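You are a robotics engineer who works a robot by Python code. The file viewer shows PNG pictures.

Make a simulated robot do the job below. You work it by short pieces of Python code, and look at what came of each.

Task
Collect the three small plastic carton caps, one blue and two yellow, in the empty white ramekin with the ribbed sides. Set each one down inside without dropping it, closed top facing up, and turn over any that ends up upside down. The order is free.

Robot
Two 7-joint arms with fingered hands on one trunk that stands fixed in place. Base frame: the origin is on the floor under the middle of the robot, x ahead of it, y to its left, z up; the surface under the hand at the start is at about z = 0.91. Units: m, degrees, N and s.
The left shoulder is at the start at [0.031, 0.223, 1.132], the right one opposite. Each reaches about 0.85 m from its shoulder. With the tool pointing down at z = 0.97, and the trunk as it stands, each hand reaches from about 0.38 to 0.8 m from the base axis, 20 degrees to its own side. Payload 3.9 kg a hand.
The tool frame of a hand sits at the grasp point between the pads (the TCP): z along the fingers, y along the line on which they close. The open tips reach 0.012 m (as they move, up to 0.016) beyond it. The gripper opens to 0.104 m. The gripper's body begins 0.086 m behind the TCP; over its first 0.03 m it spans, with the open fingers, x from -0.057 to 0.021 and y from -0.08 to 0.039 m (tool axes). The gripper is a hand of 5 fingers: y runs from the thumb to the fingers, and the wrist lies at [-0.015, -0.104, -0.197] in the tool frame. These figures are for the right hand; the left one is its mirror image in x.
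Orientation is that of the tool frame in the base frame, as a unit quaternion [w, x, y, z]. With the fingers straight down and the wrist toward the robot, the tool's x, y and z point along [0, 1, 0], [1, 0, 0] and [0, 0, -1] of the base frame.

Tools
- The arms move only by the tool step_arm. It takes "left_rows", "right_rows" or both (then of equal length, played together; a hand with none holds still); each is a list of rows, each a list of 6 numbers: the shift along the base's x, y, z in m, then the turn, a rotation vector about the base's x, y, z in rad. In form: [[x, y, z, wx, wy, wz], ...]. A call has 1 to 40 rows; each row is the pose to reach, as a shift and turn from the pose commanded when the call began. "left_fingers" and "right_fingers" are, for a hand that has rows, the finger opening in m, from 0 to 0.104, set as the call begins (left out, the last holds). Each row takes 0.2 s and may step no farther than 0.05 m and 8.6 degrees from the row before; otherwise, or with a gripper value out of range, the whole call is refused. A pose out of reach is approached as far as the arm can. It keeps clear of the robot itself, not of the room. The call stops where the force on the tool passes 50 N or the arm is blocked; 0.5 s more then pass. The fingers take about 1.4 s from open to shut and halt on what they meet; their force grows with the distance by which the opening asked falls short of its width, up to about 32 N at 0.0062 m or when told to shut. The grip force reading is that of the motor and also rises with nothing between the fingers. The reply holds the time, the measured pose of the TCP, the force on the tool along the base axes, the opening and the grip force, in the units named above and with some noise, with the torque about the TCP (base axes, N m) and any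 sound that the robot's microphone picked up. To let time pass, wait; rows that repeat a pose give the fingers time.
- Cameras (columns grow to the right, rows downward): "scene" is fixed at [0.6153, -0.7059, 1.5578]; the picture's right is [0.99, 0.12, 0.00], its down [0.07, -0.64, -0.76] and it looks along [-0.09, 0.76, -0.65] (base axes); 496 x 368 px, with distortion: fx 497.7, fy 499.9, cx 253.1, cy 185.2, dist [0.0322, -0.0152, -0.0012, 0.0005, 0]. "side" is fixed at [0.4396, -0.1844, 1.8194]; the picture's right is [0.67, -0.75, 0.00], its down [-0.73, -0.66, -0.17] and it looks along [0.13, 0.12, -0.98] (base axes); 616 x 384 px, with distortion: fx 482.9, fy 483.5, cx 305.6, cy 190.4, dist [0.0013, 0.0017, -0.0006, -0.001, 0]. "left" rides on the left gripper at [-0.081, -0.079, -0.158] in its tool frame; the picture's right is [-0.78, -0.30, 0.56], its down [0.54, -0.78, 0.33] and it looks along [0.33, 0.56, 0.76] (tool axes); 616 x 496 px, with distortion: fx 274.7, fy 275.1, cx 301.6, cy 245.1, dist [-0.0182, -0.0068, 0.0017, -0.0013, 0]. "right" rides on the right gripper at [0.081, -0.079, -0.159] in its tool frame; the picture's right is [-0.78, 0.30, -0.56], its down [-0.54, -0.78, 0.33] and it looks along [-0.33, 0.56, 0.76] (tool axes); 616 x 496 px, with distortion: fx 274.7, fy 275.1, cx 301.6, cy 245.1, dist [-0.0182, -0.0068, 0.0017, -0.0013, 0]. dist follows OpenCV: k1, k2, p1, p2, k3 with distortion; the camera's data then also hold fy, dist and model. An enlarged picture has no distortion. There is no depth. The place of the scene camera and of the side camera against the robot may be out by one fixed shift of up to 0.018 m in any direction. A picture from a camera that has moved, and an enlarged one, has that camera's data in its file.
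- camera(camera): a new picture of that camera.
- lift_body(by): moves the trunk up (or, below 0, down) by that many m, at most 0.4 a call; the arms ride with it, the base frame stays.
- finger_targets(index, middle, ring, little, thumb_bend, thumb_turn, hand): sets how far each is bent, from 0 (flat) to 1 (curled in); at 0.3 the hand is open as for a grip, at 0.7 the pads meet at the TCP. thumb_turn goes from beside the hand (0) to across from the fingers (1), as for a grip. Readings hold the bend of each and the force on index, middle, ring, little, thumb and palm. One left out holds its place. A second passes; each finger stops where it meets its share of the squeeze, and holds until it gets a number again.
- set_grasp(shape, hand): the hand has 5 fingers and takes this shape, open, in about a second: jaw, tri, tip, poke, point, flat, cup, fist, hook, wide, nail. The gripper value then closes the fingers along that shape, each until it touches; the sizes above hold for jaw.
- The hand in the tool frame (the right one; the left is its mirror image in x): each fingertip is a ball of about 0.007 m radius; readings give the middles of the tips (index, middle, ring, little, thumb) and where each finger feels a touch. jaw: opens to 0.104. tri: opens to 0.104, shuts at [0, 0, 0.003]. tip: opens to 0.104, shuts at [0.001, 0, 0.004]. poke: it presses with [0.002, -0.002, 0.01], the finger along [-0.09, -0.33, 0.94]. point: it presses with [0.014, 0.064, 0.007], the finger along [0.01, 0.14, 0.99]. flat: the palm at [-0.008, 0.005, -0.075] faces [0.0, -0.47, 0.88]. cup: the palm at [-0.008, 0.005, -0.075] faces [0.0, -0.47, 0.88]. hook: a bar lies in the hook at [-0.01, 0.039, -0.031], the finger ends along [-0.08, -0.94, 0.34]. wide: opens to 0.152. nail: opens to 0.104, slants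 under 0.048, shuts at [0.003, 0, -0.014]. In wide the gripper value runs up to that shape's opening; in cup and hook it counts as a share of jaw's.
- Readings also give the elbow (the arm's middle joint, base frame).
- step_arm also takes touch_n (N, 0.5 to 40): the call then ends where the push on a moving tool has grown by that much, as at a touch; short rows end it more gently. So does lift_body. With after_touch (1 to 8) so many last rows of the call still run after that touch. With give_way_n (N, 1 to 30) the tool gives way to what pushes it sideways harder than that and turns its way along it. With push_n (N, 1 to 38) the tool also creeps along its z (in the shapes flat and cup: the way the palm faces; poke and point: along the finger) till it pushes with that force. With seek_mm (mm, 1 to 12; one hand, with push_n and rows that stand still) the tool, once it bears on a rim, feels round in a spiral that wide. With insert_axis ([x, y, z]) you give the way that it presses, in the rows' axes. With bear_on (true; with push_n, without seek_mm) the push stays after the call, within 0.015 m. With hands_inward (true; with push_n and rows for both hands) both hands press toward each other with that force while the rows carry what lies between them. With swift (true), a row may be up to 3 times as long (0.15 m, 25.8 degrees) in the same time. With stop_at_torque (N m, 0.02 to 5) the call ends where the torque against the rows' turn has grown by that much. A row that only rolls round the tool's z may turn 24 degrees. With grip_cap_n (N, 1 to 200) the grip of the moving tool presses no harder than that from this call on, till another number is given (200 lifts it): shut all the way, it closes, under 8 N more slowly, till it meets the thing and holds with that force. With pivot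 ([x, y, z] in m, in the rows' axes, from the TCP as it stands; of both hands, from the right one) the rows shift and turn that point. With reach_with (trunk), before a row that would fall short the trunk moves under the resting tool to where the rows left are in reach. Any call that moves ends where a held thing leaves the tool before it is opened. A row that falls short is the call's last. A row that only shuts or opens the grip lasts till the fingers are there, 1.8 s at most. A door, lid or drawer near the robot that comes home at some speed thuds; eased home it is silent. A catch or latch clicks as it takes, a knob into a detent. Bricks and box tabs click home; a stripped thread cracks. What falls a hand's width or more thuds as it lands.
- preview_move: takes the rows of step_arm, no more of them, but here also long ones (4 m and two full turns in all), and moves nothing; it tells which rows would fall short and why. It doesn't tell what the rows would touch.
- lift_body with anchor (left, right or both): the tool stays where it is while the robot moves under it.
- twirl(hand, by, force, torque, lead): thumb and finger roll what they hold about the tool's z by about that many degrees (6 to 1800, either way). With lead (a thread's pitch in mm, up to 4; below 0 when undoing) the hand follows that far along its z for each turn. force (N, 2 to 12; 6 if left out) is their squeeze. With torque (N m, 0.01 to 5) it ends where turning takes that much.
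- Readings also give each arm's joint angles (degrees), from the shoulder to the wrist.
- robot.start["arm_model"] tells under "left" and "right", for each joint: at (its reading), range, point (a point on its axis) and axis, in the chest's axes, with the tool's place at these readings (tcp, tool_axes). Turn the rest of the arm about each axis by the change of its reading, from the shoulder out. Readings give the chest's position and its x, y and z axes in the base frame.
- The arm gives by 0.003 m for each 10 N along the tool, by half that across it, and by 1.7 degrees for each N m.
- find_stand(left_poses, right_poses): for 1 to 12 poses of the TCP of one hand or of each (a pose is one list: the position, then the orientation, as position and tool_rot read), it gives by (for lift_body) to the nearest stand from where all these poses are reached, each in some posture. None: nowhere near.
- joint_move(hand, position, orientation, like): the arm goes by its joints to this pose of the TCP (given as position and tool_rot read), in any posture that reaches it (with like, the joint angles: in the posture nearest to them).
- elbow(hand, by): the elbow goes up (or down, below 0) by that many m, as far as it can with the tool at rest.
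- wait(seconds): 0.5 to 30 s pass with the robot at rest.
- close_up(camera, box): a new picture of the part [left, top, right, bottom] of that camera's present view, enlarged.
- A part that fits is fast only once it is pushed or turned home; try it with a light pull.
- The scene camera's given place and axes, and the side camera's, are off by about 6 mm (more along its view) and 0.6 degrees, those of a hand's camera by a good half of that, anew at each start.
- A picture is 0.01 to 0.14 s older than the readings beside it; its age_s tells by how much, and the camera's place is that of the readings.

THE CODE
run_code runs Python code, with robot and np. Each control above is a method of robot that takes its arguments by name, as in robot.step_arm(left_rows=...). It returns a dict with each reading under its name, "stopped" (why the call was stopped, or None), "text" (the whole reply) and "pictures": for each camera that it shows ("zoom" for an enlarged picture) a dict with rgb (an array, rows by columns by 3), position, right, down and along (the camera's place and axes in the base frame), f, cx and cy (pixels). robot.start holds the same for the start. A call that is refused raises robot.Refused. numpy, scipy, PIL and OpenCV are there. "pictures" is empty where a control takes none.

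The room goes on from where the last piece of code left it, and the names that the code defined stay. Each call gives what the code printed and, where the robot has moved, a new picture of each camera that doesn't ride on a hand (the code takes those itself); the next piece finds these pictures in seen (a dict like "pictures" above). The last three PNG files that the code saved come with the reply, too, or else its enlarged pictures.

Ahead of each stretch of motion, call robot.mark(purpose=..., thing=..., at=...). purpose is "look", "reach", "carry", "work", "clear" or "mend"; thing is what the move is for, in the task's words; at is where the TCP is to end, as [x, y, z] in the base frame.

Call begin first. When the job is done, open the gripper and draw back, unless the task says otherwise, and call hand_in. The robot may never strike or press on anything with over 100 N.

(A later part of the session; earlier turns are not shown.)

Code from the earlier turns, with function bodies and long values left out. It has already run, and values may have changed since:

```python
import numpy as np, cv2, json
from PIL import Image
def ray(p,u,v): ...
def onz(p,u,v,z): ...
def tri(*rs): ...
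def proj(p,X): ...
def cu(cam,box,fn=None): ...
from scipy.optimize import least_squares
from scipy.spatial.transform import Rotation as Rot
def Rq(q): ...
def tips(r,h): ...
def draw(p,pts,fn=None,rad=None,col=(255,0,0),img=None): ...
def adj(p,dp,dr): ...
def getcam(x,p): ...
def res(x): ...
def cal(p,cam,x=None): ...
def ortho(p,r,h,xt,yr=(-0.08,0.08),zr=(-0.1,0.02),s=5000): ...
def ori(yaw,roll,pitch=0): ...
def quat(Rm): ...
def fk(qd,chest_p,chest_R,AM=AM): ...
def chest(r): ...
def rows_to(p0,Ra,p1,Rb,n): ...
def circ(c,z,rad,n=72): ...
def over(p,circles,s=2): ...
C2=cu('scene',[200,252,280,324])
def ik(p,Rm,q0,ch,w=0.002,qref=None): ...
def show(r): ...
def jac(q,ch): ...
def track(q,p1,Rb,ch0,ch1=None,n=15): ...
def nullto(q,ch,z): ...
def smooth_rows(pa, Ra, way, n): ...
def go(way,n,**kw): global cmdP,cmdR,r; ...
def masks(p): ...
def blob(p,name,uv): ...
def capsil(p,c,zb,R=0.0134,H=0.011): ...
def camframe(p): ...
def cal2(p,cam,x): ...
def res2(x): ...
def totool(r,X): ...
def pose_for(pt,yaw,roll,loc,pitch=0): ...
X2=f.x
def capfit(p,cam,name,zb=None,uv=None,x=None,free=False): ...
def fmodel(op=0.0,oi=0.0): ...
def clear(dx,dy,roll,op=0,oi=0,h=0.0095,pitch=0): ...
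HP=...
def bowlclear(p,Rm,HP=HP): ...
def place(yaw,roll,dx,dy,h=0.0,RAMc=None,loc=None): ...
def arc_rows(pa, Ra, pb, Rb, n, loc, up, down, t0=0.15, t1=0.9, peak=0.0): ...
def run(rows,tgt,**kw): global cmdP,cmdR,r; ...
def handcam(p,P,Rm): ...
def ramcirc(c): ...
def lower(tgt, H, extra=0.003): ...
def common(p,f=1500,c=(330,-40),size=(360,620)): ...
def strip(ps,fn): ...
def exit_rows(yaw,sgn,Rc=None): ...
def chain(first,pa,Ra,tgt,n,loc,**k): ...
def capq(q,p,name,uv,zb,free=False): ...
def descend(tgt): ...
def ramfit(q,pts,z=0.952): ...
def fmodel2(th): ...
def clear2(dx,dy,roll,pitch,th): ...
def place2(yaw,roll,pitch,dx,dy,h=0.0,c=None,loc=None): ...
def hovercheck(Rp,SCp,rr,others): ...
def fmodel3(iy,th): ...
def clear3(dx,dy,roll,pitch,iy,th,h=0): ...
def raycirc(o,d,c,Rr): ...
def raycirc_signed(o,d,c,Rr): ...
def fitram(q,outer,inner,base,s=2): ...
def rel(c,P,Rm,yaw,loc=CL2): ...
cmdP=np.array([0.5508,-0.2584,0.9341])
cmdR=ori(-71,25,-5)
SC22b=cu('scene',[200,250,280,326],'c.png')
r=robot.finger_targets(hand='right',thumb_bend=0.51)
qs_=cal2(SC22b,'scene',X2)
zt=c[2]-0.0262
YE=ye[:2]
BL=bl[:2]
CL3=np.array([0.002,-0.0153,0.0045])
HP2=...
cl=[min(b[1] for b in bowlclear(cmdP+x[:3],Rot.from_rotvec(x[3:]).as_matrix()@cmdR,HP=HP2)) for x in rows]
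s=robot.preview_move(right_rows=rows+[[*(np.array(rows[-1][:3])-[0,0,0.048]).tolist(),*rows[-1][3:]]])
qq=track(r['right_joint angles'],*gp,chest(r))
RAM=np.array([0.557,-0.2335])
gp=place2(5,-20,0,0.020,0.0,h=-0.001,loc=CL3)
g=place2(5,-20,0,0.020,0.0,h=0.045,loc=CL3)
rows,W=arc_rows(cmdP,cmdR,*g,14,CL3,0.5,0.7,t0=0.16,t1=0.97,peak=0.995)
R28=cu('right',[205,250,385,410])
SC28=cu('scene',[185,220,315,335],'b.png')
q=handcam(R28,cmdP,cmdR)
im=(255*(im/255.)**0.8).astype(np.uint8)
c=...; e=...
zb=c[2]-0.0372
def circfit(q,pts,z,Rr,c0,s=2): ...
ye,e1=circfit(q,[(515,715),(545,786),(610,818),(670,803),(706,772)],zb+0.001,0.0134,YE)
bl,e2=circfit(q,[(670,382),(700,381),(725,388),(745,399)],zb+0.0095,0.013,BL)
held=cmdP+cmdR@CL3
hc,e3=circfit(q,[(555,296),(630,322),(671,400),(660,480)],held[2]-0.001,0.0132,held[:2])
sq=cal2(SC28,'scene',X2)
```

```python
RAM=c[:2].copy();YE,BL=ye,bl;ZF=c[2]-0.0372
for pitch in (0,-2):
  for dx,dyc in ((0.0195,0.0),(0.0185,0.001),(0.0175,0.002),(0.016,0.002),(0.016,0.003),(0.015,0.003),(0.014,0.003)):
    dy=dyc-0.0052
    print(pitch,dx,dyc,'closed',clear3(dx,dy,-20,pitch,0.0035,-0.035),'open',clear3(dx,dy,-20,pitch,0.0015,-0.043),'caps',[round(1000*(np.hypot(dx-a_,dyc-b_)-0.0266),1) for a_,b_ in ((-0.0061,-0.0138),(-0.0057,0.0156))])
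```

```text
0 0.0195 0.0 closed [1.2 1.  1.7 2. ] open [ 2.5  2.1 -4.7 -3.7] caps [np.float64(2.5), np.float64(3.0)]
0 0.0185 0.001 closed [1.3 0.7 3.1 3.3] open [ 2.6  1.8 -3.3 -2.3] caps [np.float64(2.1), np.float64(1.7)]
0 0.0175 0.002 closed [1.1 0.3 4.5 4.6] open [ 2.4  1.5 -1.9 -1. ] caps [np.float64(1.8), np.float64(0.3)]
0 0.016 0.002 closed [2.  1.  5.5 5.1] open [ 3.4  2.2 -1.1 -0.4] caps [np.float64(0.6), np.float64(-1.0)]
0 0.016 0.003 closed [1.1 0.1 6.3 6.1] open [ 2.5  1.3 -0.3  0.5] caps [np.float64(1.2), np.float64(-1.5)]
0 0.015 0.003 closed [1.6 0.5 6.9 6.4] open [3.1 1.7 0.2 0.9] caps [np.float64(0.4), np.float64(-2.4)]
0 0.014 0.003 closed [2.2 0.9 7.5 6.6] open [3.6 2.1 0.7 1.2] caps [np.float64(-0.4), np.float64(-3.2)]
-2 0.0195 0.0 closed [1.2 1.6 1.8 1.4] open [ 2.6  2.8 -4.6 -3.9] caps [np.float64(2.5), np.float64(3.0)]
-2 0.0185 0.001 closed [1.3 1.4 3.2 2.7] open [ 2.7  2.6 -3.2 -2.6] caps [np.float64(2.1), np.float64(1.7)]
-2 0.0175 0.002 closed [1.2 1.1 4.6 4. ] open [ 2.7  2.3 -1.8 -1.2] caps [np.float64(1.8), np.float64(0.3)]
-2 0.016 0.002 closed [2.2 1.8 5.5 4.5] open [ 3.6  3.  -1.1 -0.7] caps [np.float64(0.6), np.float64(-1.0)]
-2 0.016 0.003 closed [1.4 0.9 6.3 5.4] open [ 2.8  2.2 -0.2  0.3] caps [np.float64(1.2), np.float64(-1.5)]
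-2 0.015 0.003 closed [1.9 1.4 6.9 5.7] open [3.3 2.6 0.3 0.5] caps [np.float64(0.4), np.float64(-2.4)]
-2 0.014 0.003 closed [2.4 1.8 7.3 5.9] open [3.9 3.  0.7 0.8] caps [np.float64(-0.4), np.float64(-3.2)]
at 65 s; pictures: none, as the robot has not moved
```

```python
path=[(0.0185,0.001,h) for h in np.linspace(0.045,0.007,9)[1:]]+[(0.0185,0.001,0.005),(0.0175,0.0017,0.0035),(0.0165,0.0024,0.0022)]+[(0.0155,0.003,h) for h in np.arange(0.001,-0.0055,-0.001)]
rows=[]
for dx,dy,h in path:
    p_,R_=place2(5,-20,-1,dx,dy,h=h-0.001,loc=CL3);rows.append([*map(float,p_-cmdP),*map(float,Rot.from_matrix(R_@cmdR.T).as_rotvec())])
r29=run(rows,(p_,R_),touch_n=2.0);print(tips(r29,'right'))
R29=cu('right',[190,200,420,420]);L29=cu('left',[490,20,616,150],'c.png');SC29=cu('scene',[195,240,295,330],'b.png')
Image.fromarray((255*(over(R29,[],2)/255.)**0.8).astype(np.uint8)).save('a.png')
```

```text
t 68.8 stopped stopped in row 18 (right hand): the force on the tool changed by as much as was asked; the commanded pose now lies on the row's line, as far along as the tool got
   position [0.5729, -0.2203, 0.9309]
   tool_rot [-0.124, 0.664, 0.727, 0.124]
   ft_force [-0.4, 0.4, -0.2]
   ft_torque [-0.03, 0.0, 0.03]
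   finger_gap 0.0248
   grip_force 1.5
   bend [0.7, 0.18, 0.12, 0.02, 0.55, 0.96]
   finger forces [1.1, 0.0, 0.1, 0.0, 1.1, 0.0]
   fingertips [[0.0023, 0.0028, 0.0051], [-0.0109, 0.0796, -0.0033], [-0.031, 0.0833, -0.0139], [-0.053, 0.0752, -0.0348], [0.0052, -0.036, 0.0032]]
   joint angles [133.2, 60.7, -106.9, 104.8, 94.5, -54.0, 47.5]
   elbow [0.2382, -0.4988, 1.077]
   chest [0.0416, -0.0011, 1.0064] [0.9698, 0.0003, -0.2438] [-0.129, 0.262] left [0.4349, 0.0437, 1.075]
   right_touch [[0.0017, -0.0031, 0.0033], None, None, None, [0.0042, -0.0299, 0.0034]]
   off [-0.0004  0.0001  0.0056] [0.1688 0.1201 0.0301]
[[ 0.5754 -0.2161  0.927 ]
 [ 0.6532 -0.2247  0.9315]
 [ 0.6588 -0.2468  0.9346]
 [ 0.653  -0.2752  0.9465]
 [ 0.5365 -0.2175  0.9291]]
at 69 s; pictures: scene, side, c.png, b.png, a.png
```

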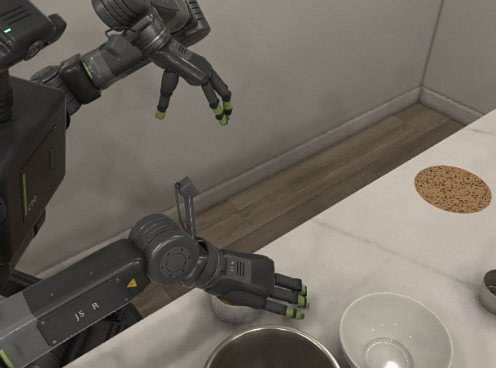

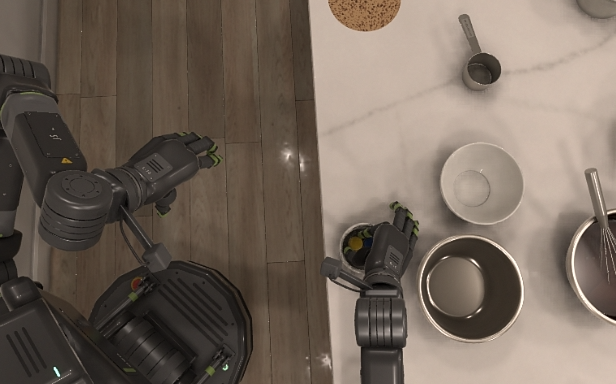

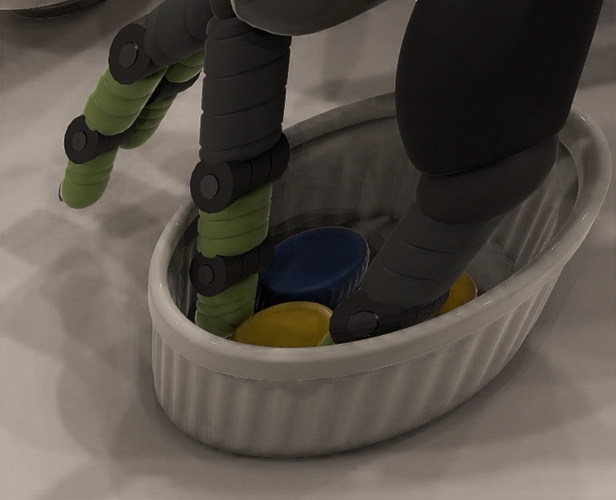

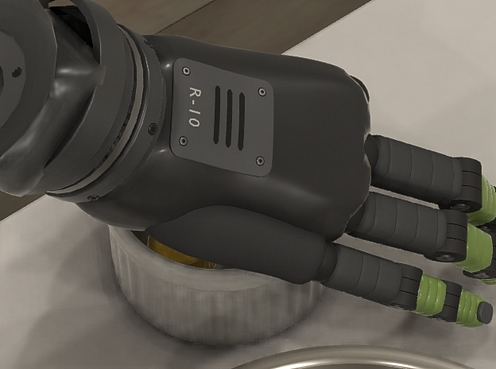

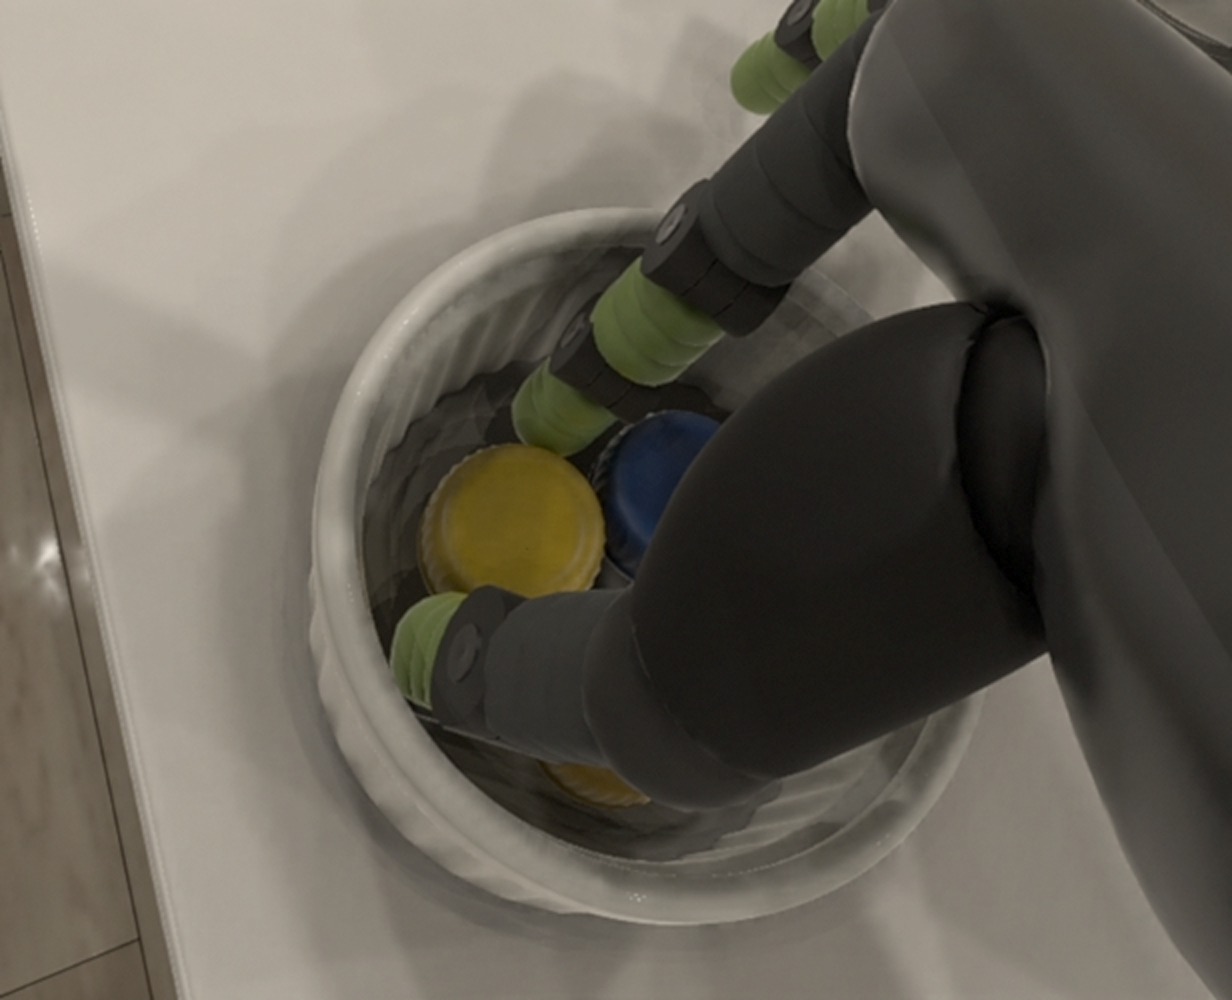

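```python
Ry=ori(5,0)
robot.mark(purpose='clear',thing='far yellow carton cap',at=(cmdP-Ry[:,0]*0.006+[0,0,0.046]).tolist())
r=robot.finger_targets(hand='right',thumb_bend=0.42);show(r);r30=r
R30=cu('right',[190,200,420,420],'a.png');L30=cu('left',[490,20,616,150],'c.png')
```

```text
t 70.3 stopped None
   position [0.5728, -0.2204, 0.931]
   tool_rot [-0.123, 0.664, 0.727, 0.125]
   ft_force [0.0, -0.3, 1.2]
   ft_torque [0.07, -0.03, 0.0]
   finger_gap 0.0321
   grip_force 2.3
   bend [0.71, 0.18, 0.12, 0.02, 0.4, 0.97]
   finger forces [1.7, 0.0, 0.1, 0.1, 2.3, 0.0]
   fingertips [[0.0024, 0.0001, 0.0033], [-0.0109, 0.0796, -0.0033], [-0.031, 0.0833, -0.0139], [-0.053, 0.0752, -0.0348], [0.0026, -0.0475, 0.0027]]
   joint angles [133.1, 60.8, -106.9, 104.9, 94.3, -53.9, 47.6]
   elbow [0.2338, -0.4985, 1.0771]
   chest [0.0415, -0.001, 1.0065] [0.9699, 0.0002, -0.2436] [-0.129, 0.262] left [0.4347, 0.0437, 1.0752]
   right_touch [[0.0051, 0.0183, -0.0245], None, None, None, [0.0036, -0.0539, 0.0047]]
at 70 s; pictures: scene, side, a.png, c.png
```

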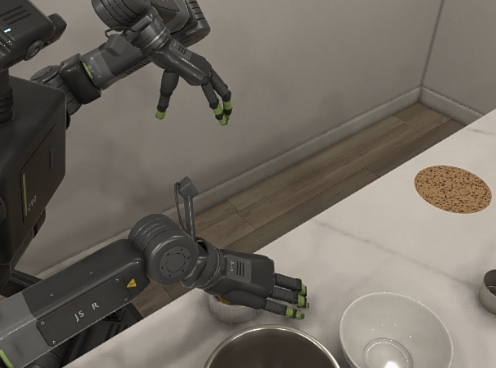

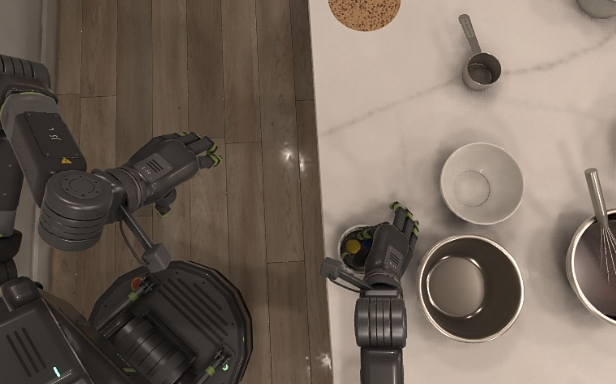

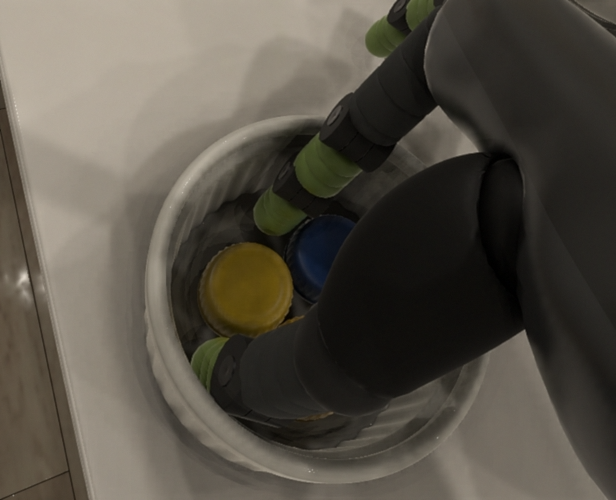

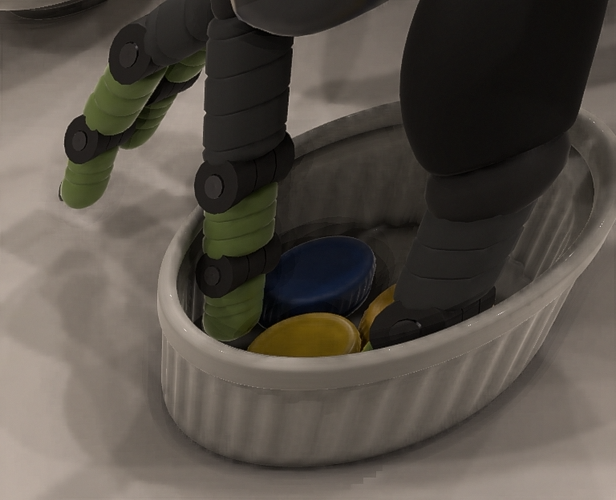

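```python
r=robot.finger_targets(hand='right',thumb_bend=0.435);show(r);r31=r
R31=cu('right',[190,200,420,420],'a.png');L31=cu('left',[490,20,616,150],'c.png')
```

```text
t 71.6 stopped None
   position [0.5726, -0.2198, 0.9297]
   tool_rot [-0.125, 0.664, 0.727, 0.126]
   ft_force [-0.9, 0.6, 0.5]
   ft_torque [-0.01, -0.06, -0.04]
   finger_gap 0.0305
   grip_force 0.4
   bend [0.7, 0.18, 0.12, 0.02, 0.45, 0.96]
   finger forces [0.8, 0.1, 0.0, 0.1, 0.0, 0.0]
   fingertips [[0.0028, 0.0012, 0.0034], [-0.0109, 0.0796, -0.0033], [-0.031, 0.0833, -0.0139], [-0.053, 0.0752, -0.0348], [0.0038, -0.0443, 0.0033]]
   joint angles [133.1, 60.7, -106.9, 105.0, 94.3, -53.9, 47.8]
   elbow [0.2351, -0.4989, 1.0784]
   chest [0.0415, -0.0012, 1.0065] [0.9699, 0.0003, -0.2436] [-0.129, 0.262] left [0.4348, 0.0437, 1.0752]
   right_touch [[0.0056, 0.0193, -0.0268], None, None, None, None]
at 72 s; pictures: scene, side, a.png, c.png
```

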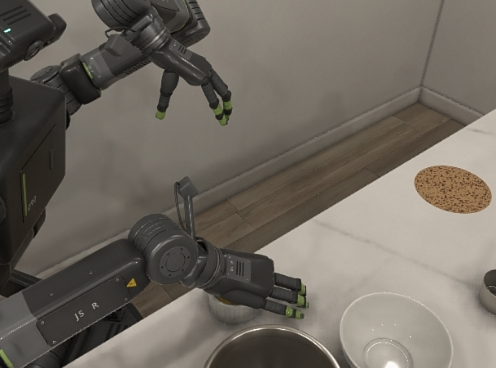

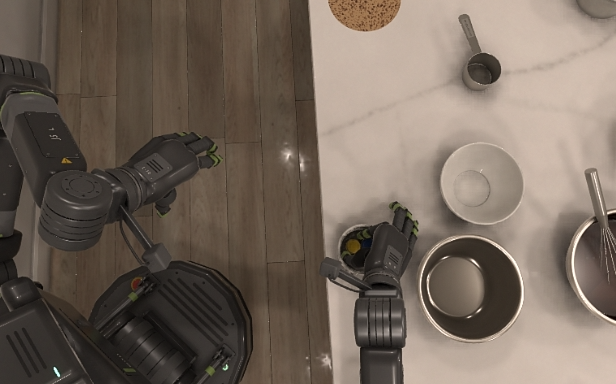

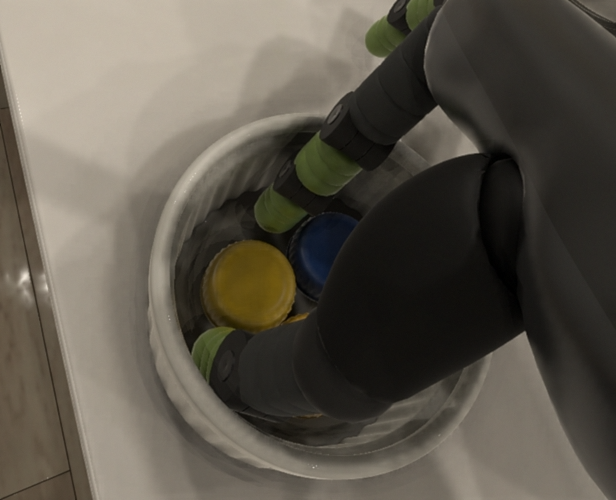

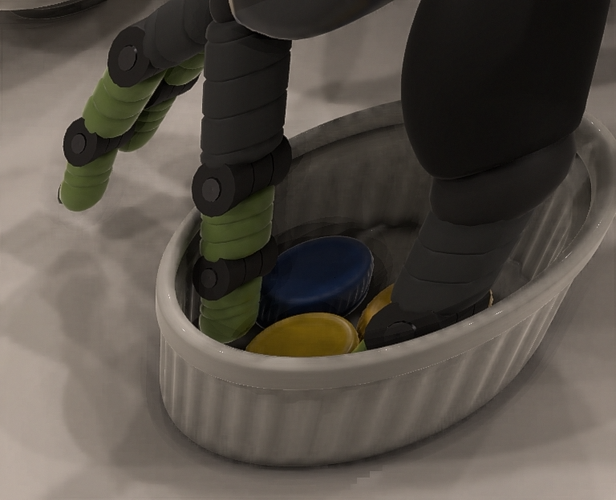

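```python
cmdP=np.array([0.5728,-0.2202,0.9305]);cmdR=ori(5,-20,-1)
ex=[[*map(float,-Ry[:,0]*dx+Ry[:,1]*dy+[0,0,dz]),0.,0.,0.] for dx,dy,dz in [(0.0005,0.0,0.003),(0.002,0.0005,0.009),(0.005,0.002,0.019),(0.007,0.003,0.032),(0.008,0.003,0.05)]]
end=(np.array([0.53,-0.21,1.11]),ori(5,0))
off=np.array(ex[-1][:3]);rv=Rot.from_matrix(end[1]@cmdR.T).as_rotvec();d=end[0]-cmdP-off
rows=ex+[[*map(float,off+d*np.array([s*s,s*s,s])),*map(float,rv*s*s)] for s in (0.19,0.41,0.63,0.81,0.94,1.0)]
print(robot.preview_move(right_rows=rows)['text'])
qq=track(r['right_joint angles'],*end,chest(r));print(qq.round(0),fk(qq,*chest(r))[2][3])
robot.mark(purpose='clear',thing='ramekin',at=end[0].tolist())
r32=run(rows,end)
if r32['stopped'] is None:
    r=robot.set_grasp(shape='jaw',hand='right');show(r)
SC32=cu('scene',[195,248,280,328],'a.png');L32=cu('left',[490,35,616,150],'b.png')
pr=robot.camera(camera='right')['pictures']['right'];u,v=proj(pr,[*RAM,0.94])[0]
R32=cu('right',[int(u-55),int(v-50),int(u+55),int(v+50)],'c.png')
```

```text
every row is in reach
right fingertips at the last pose, as now bent (base frame): [[0.531, -0.206, 1.106], [0.611, -0.213, 1.113], [0.616, -0.233, 1.123], [0.609, -0.255, 1.144], [0.486, -0.209, 1.106]]
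[ 154.   45. -102.   92.  101.  -85.   42.] [ 0.2425 -0.4394  1.1828]
t 74.8 stopped None
   position [0.5291, -0.2083, 1.1078]
   tool_rot [-0.001, 0.675, 0.738, 0.001]
   ft_force [-0.8, -0.2, 0.4]
   ft_torque [0.01, -0.03, -0.01]
   finger_gap 0.0304
   grip_force 0.1
   bend [0.7, 0.18, 0.12, 0.02, 0.48, 0.97]
   finger forces [0.0, 0.0, 0.0, 0.0, 0.1, 0.0]
   fingertips [[0.0016, 0.0024, 0.0042], [-0.0109, 0.0796, -0.0033], [-0.031, 0.0833, -0.0139], [-0.053, 0.0752, -0.0348], [0.0038, -0.0443, 0.0033]]
   joint angles [153.2, 44.9, -100.4, 93.0, 100.6, -85.5, 43.2]
   elbow [0.2407, -0.441, 1.182]
   chest [0.0414, -0.0007, 1.0066] [0.9699, 0.0002, -0.2434] [-0.129, 0.262] left [0.4348, 0.0439, 1.0751]
   off [-0.0009  0.0017 -0.0022] [0.1619 0.0071 0.1058]
t 75.7 stopped None
   position [0.5292, -0.2084, 1.1077]
   tool_rot [-0.001, 0.676, 0.737, 0.001]
   ft_force [0.6, -0.3, 0.7]
   ft_torque [0.0, -0.02, -0.01]
   finger_gap 0.0968
   grip_force 0.1
   bend [0.32, 0.3, 0.27, 0.25, 0.29, 0.97]
   finger forces [0.0, 0.0, 0.0, 0.0, 0.0, 0.0]
   fingertips [[0.0063, 0.0567, 0.0036], [-0.0114, 0.0601, 0.0044], [-0.0277, 0.0636, -0.0012], [-0.0447, 0.0604, -0.0218], [-0.0004, -0.0593, 0.0016]]
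   joint angles [153.2, 44.9, -100.4, 93.0, 100.6, -85.5, 43.2]
   elbow [0.2407, -0.441, 1.182]
   chest [0.0414, -0.0007, 1.0067] [0.9699, 0.0002, -0.2434] [-0.129, 0.262] left [0.4349, 0.0439, 1.0752]
at 76 s; pictures: scene, side, a.png, b.png, c.png
```

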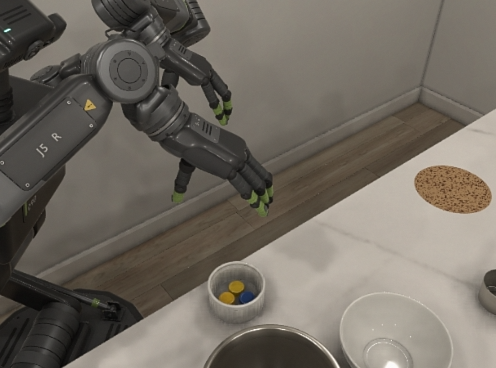

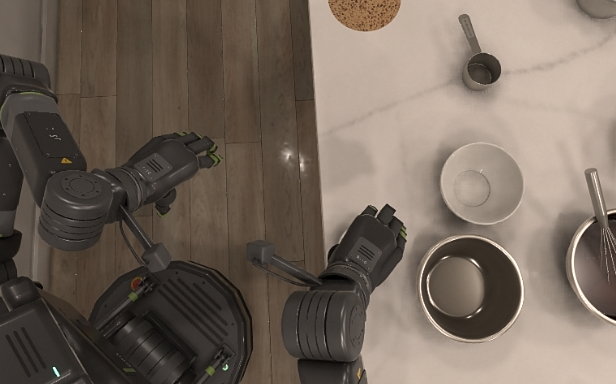

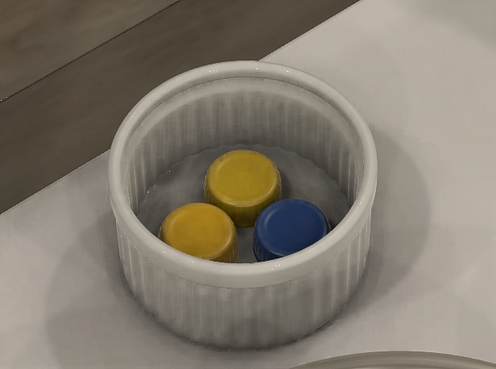

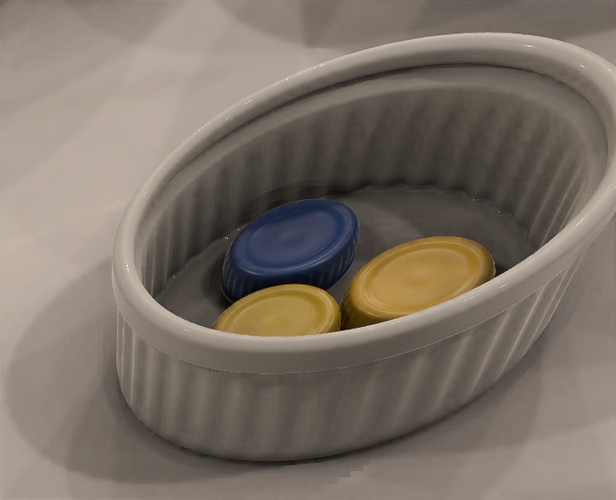

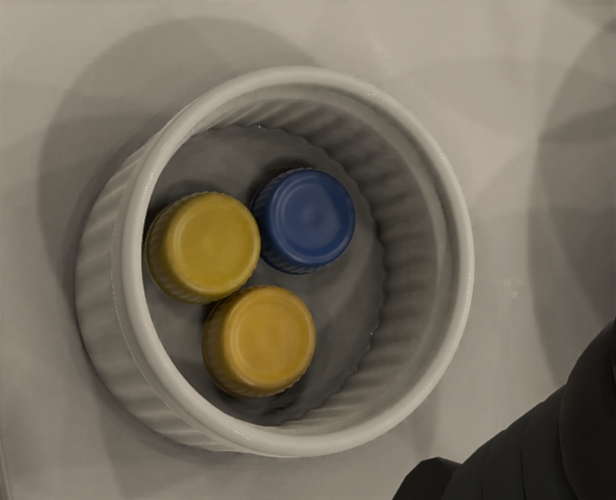

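```python
a0=ramfit(cal2(C2,'scene',X2),[(91,160),(389,158),(240,32.5),(238,274)])
a1=ramfit(cal2(SC32,'scene',X2),[(109,175),(378,175),(243,60),(241,278)])
print(a0,a1,np.linalg.norm(a1[:2]-a0[:2]))
```

```text
[ 0.5554 -0.2247  0.0457] [ 0.5532 -0.2304  0.0455] 0.006089330526690438
at 76 s; pictures: none, as the robot has not moved
```

Request:
hand_in()

```text
Handed in.
```

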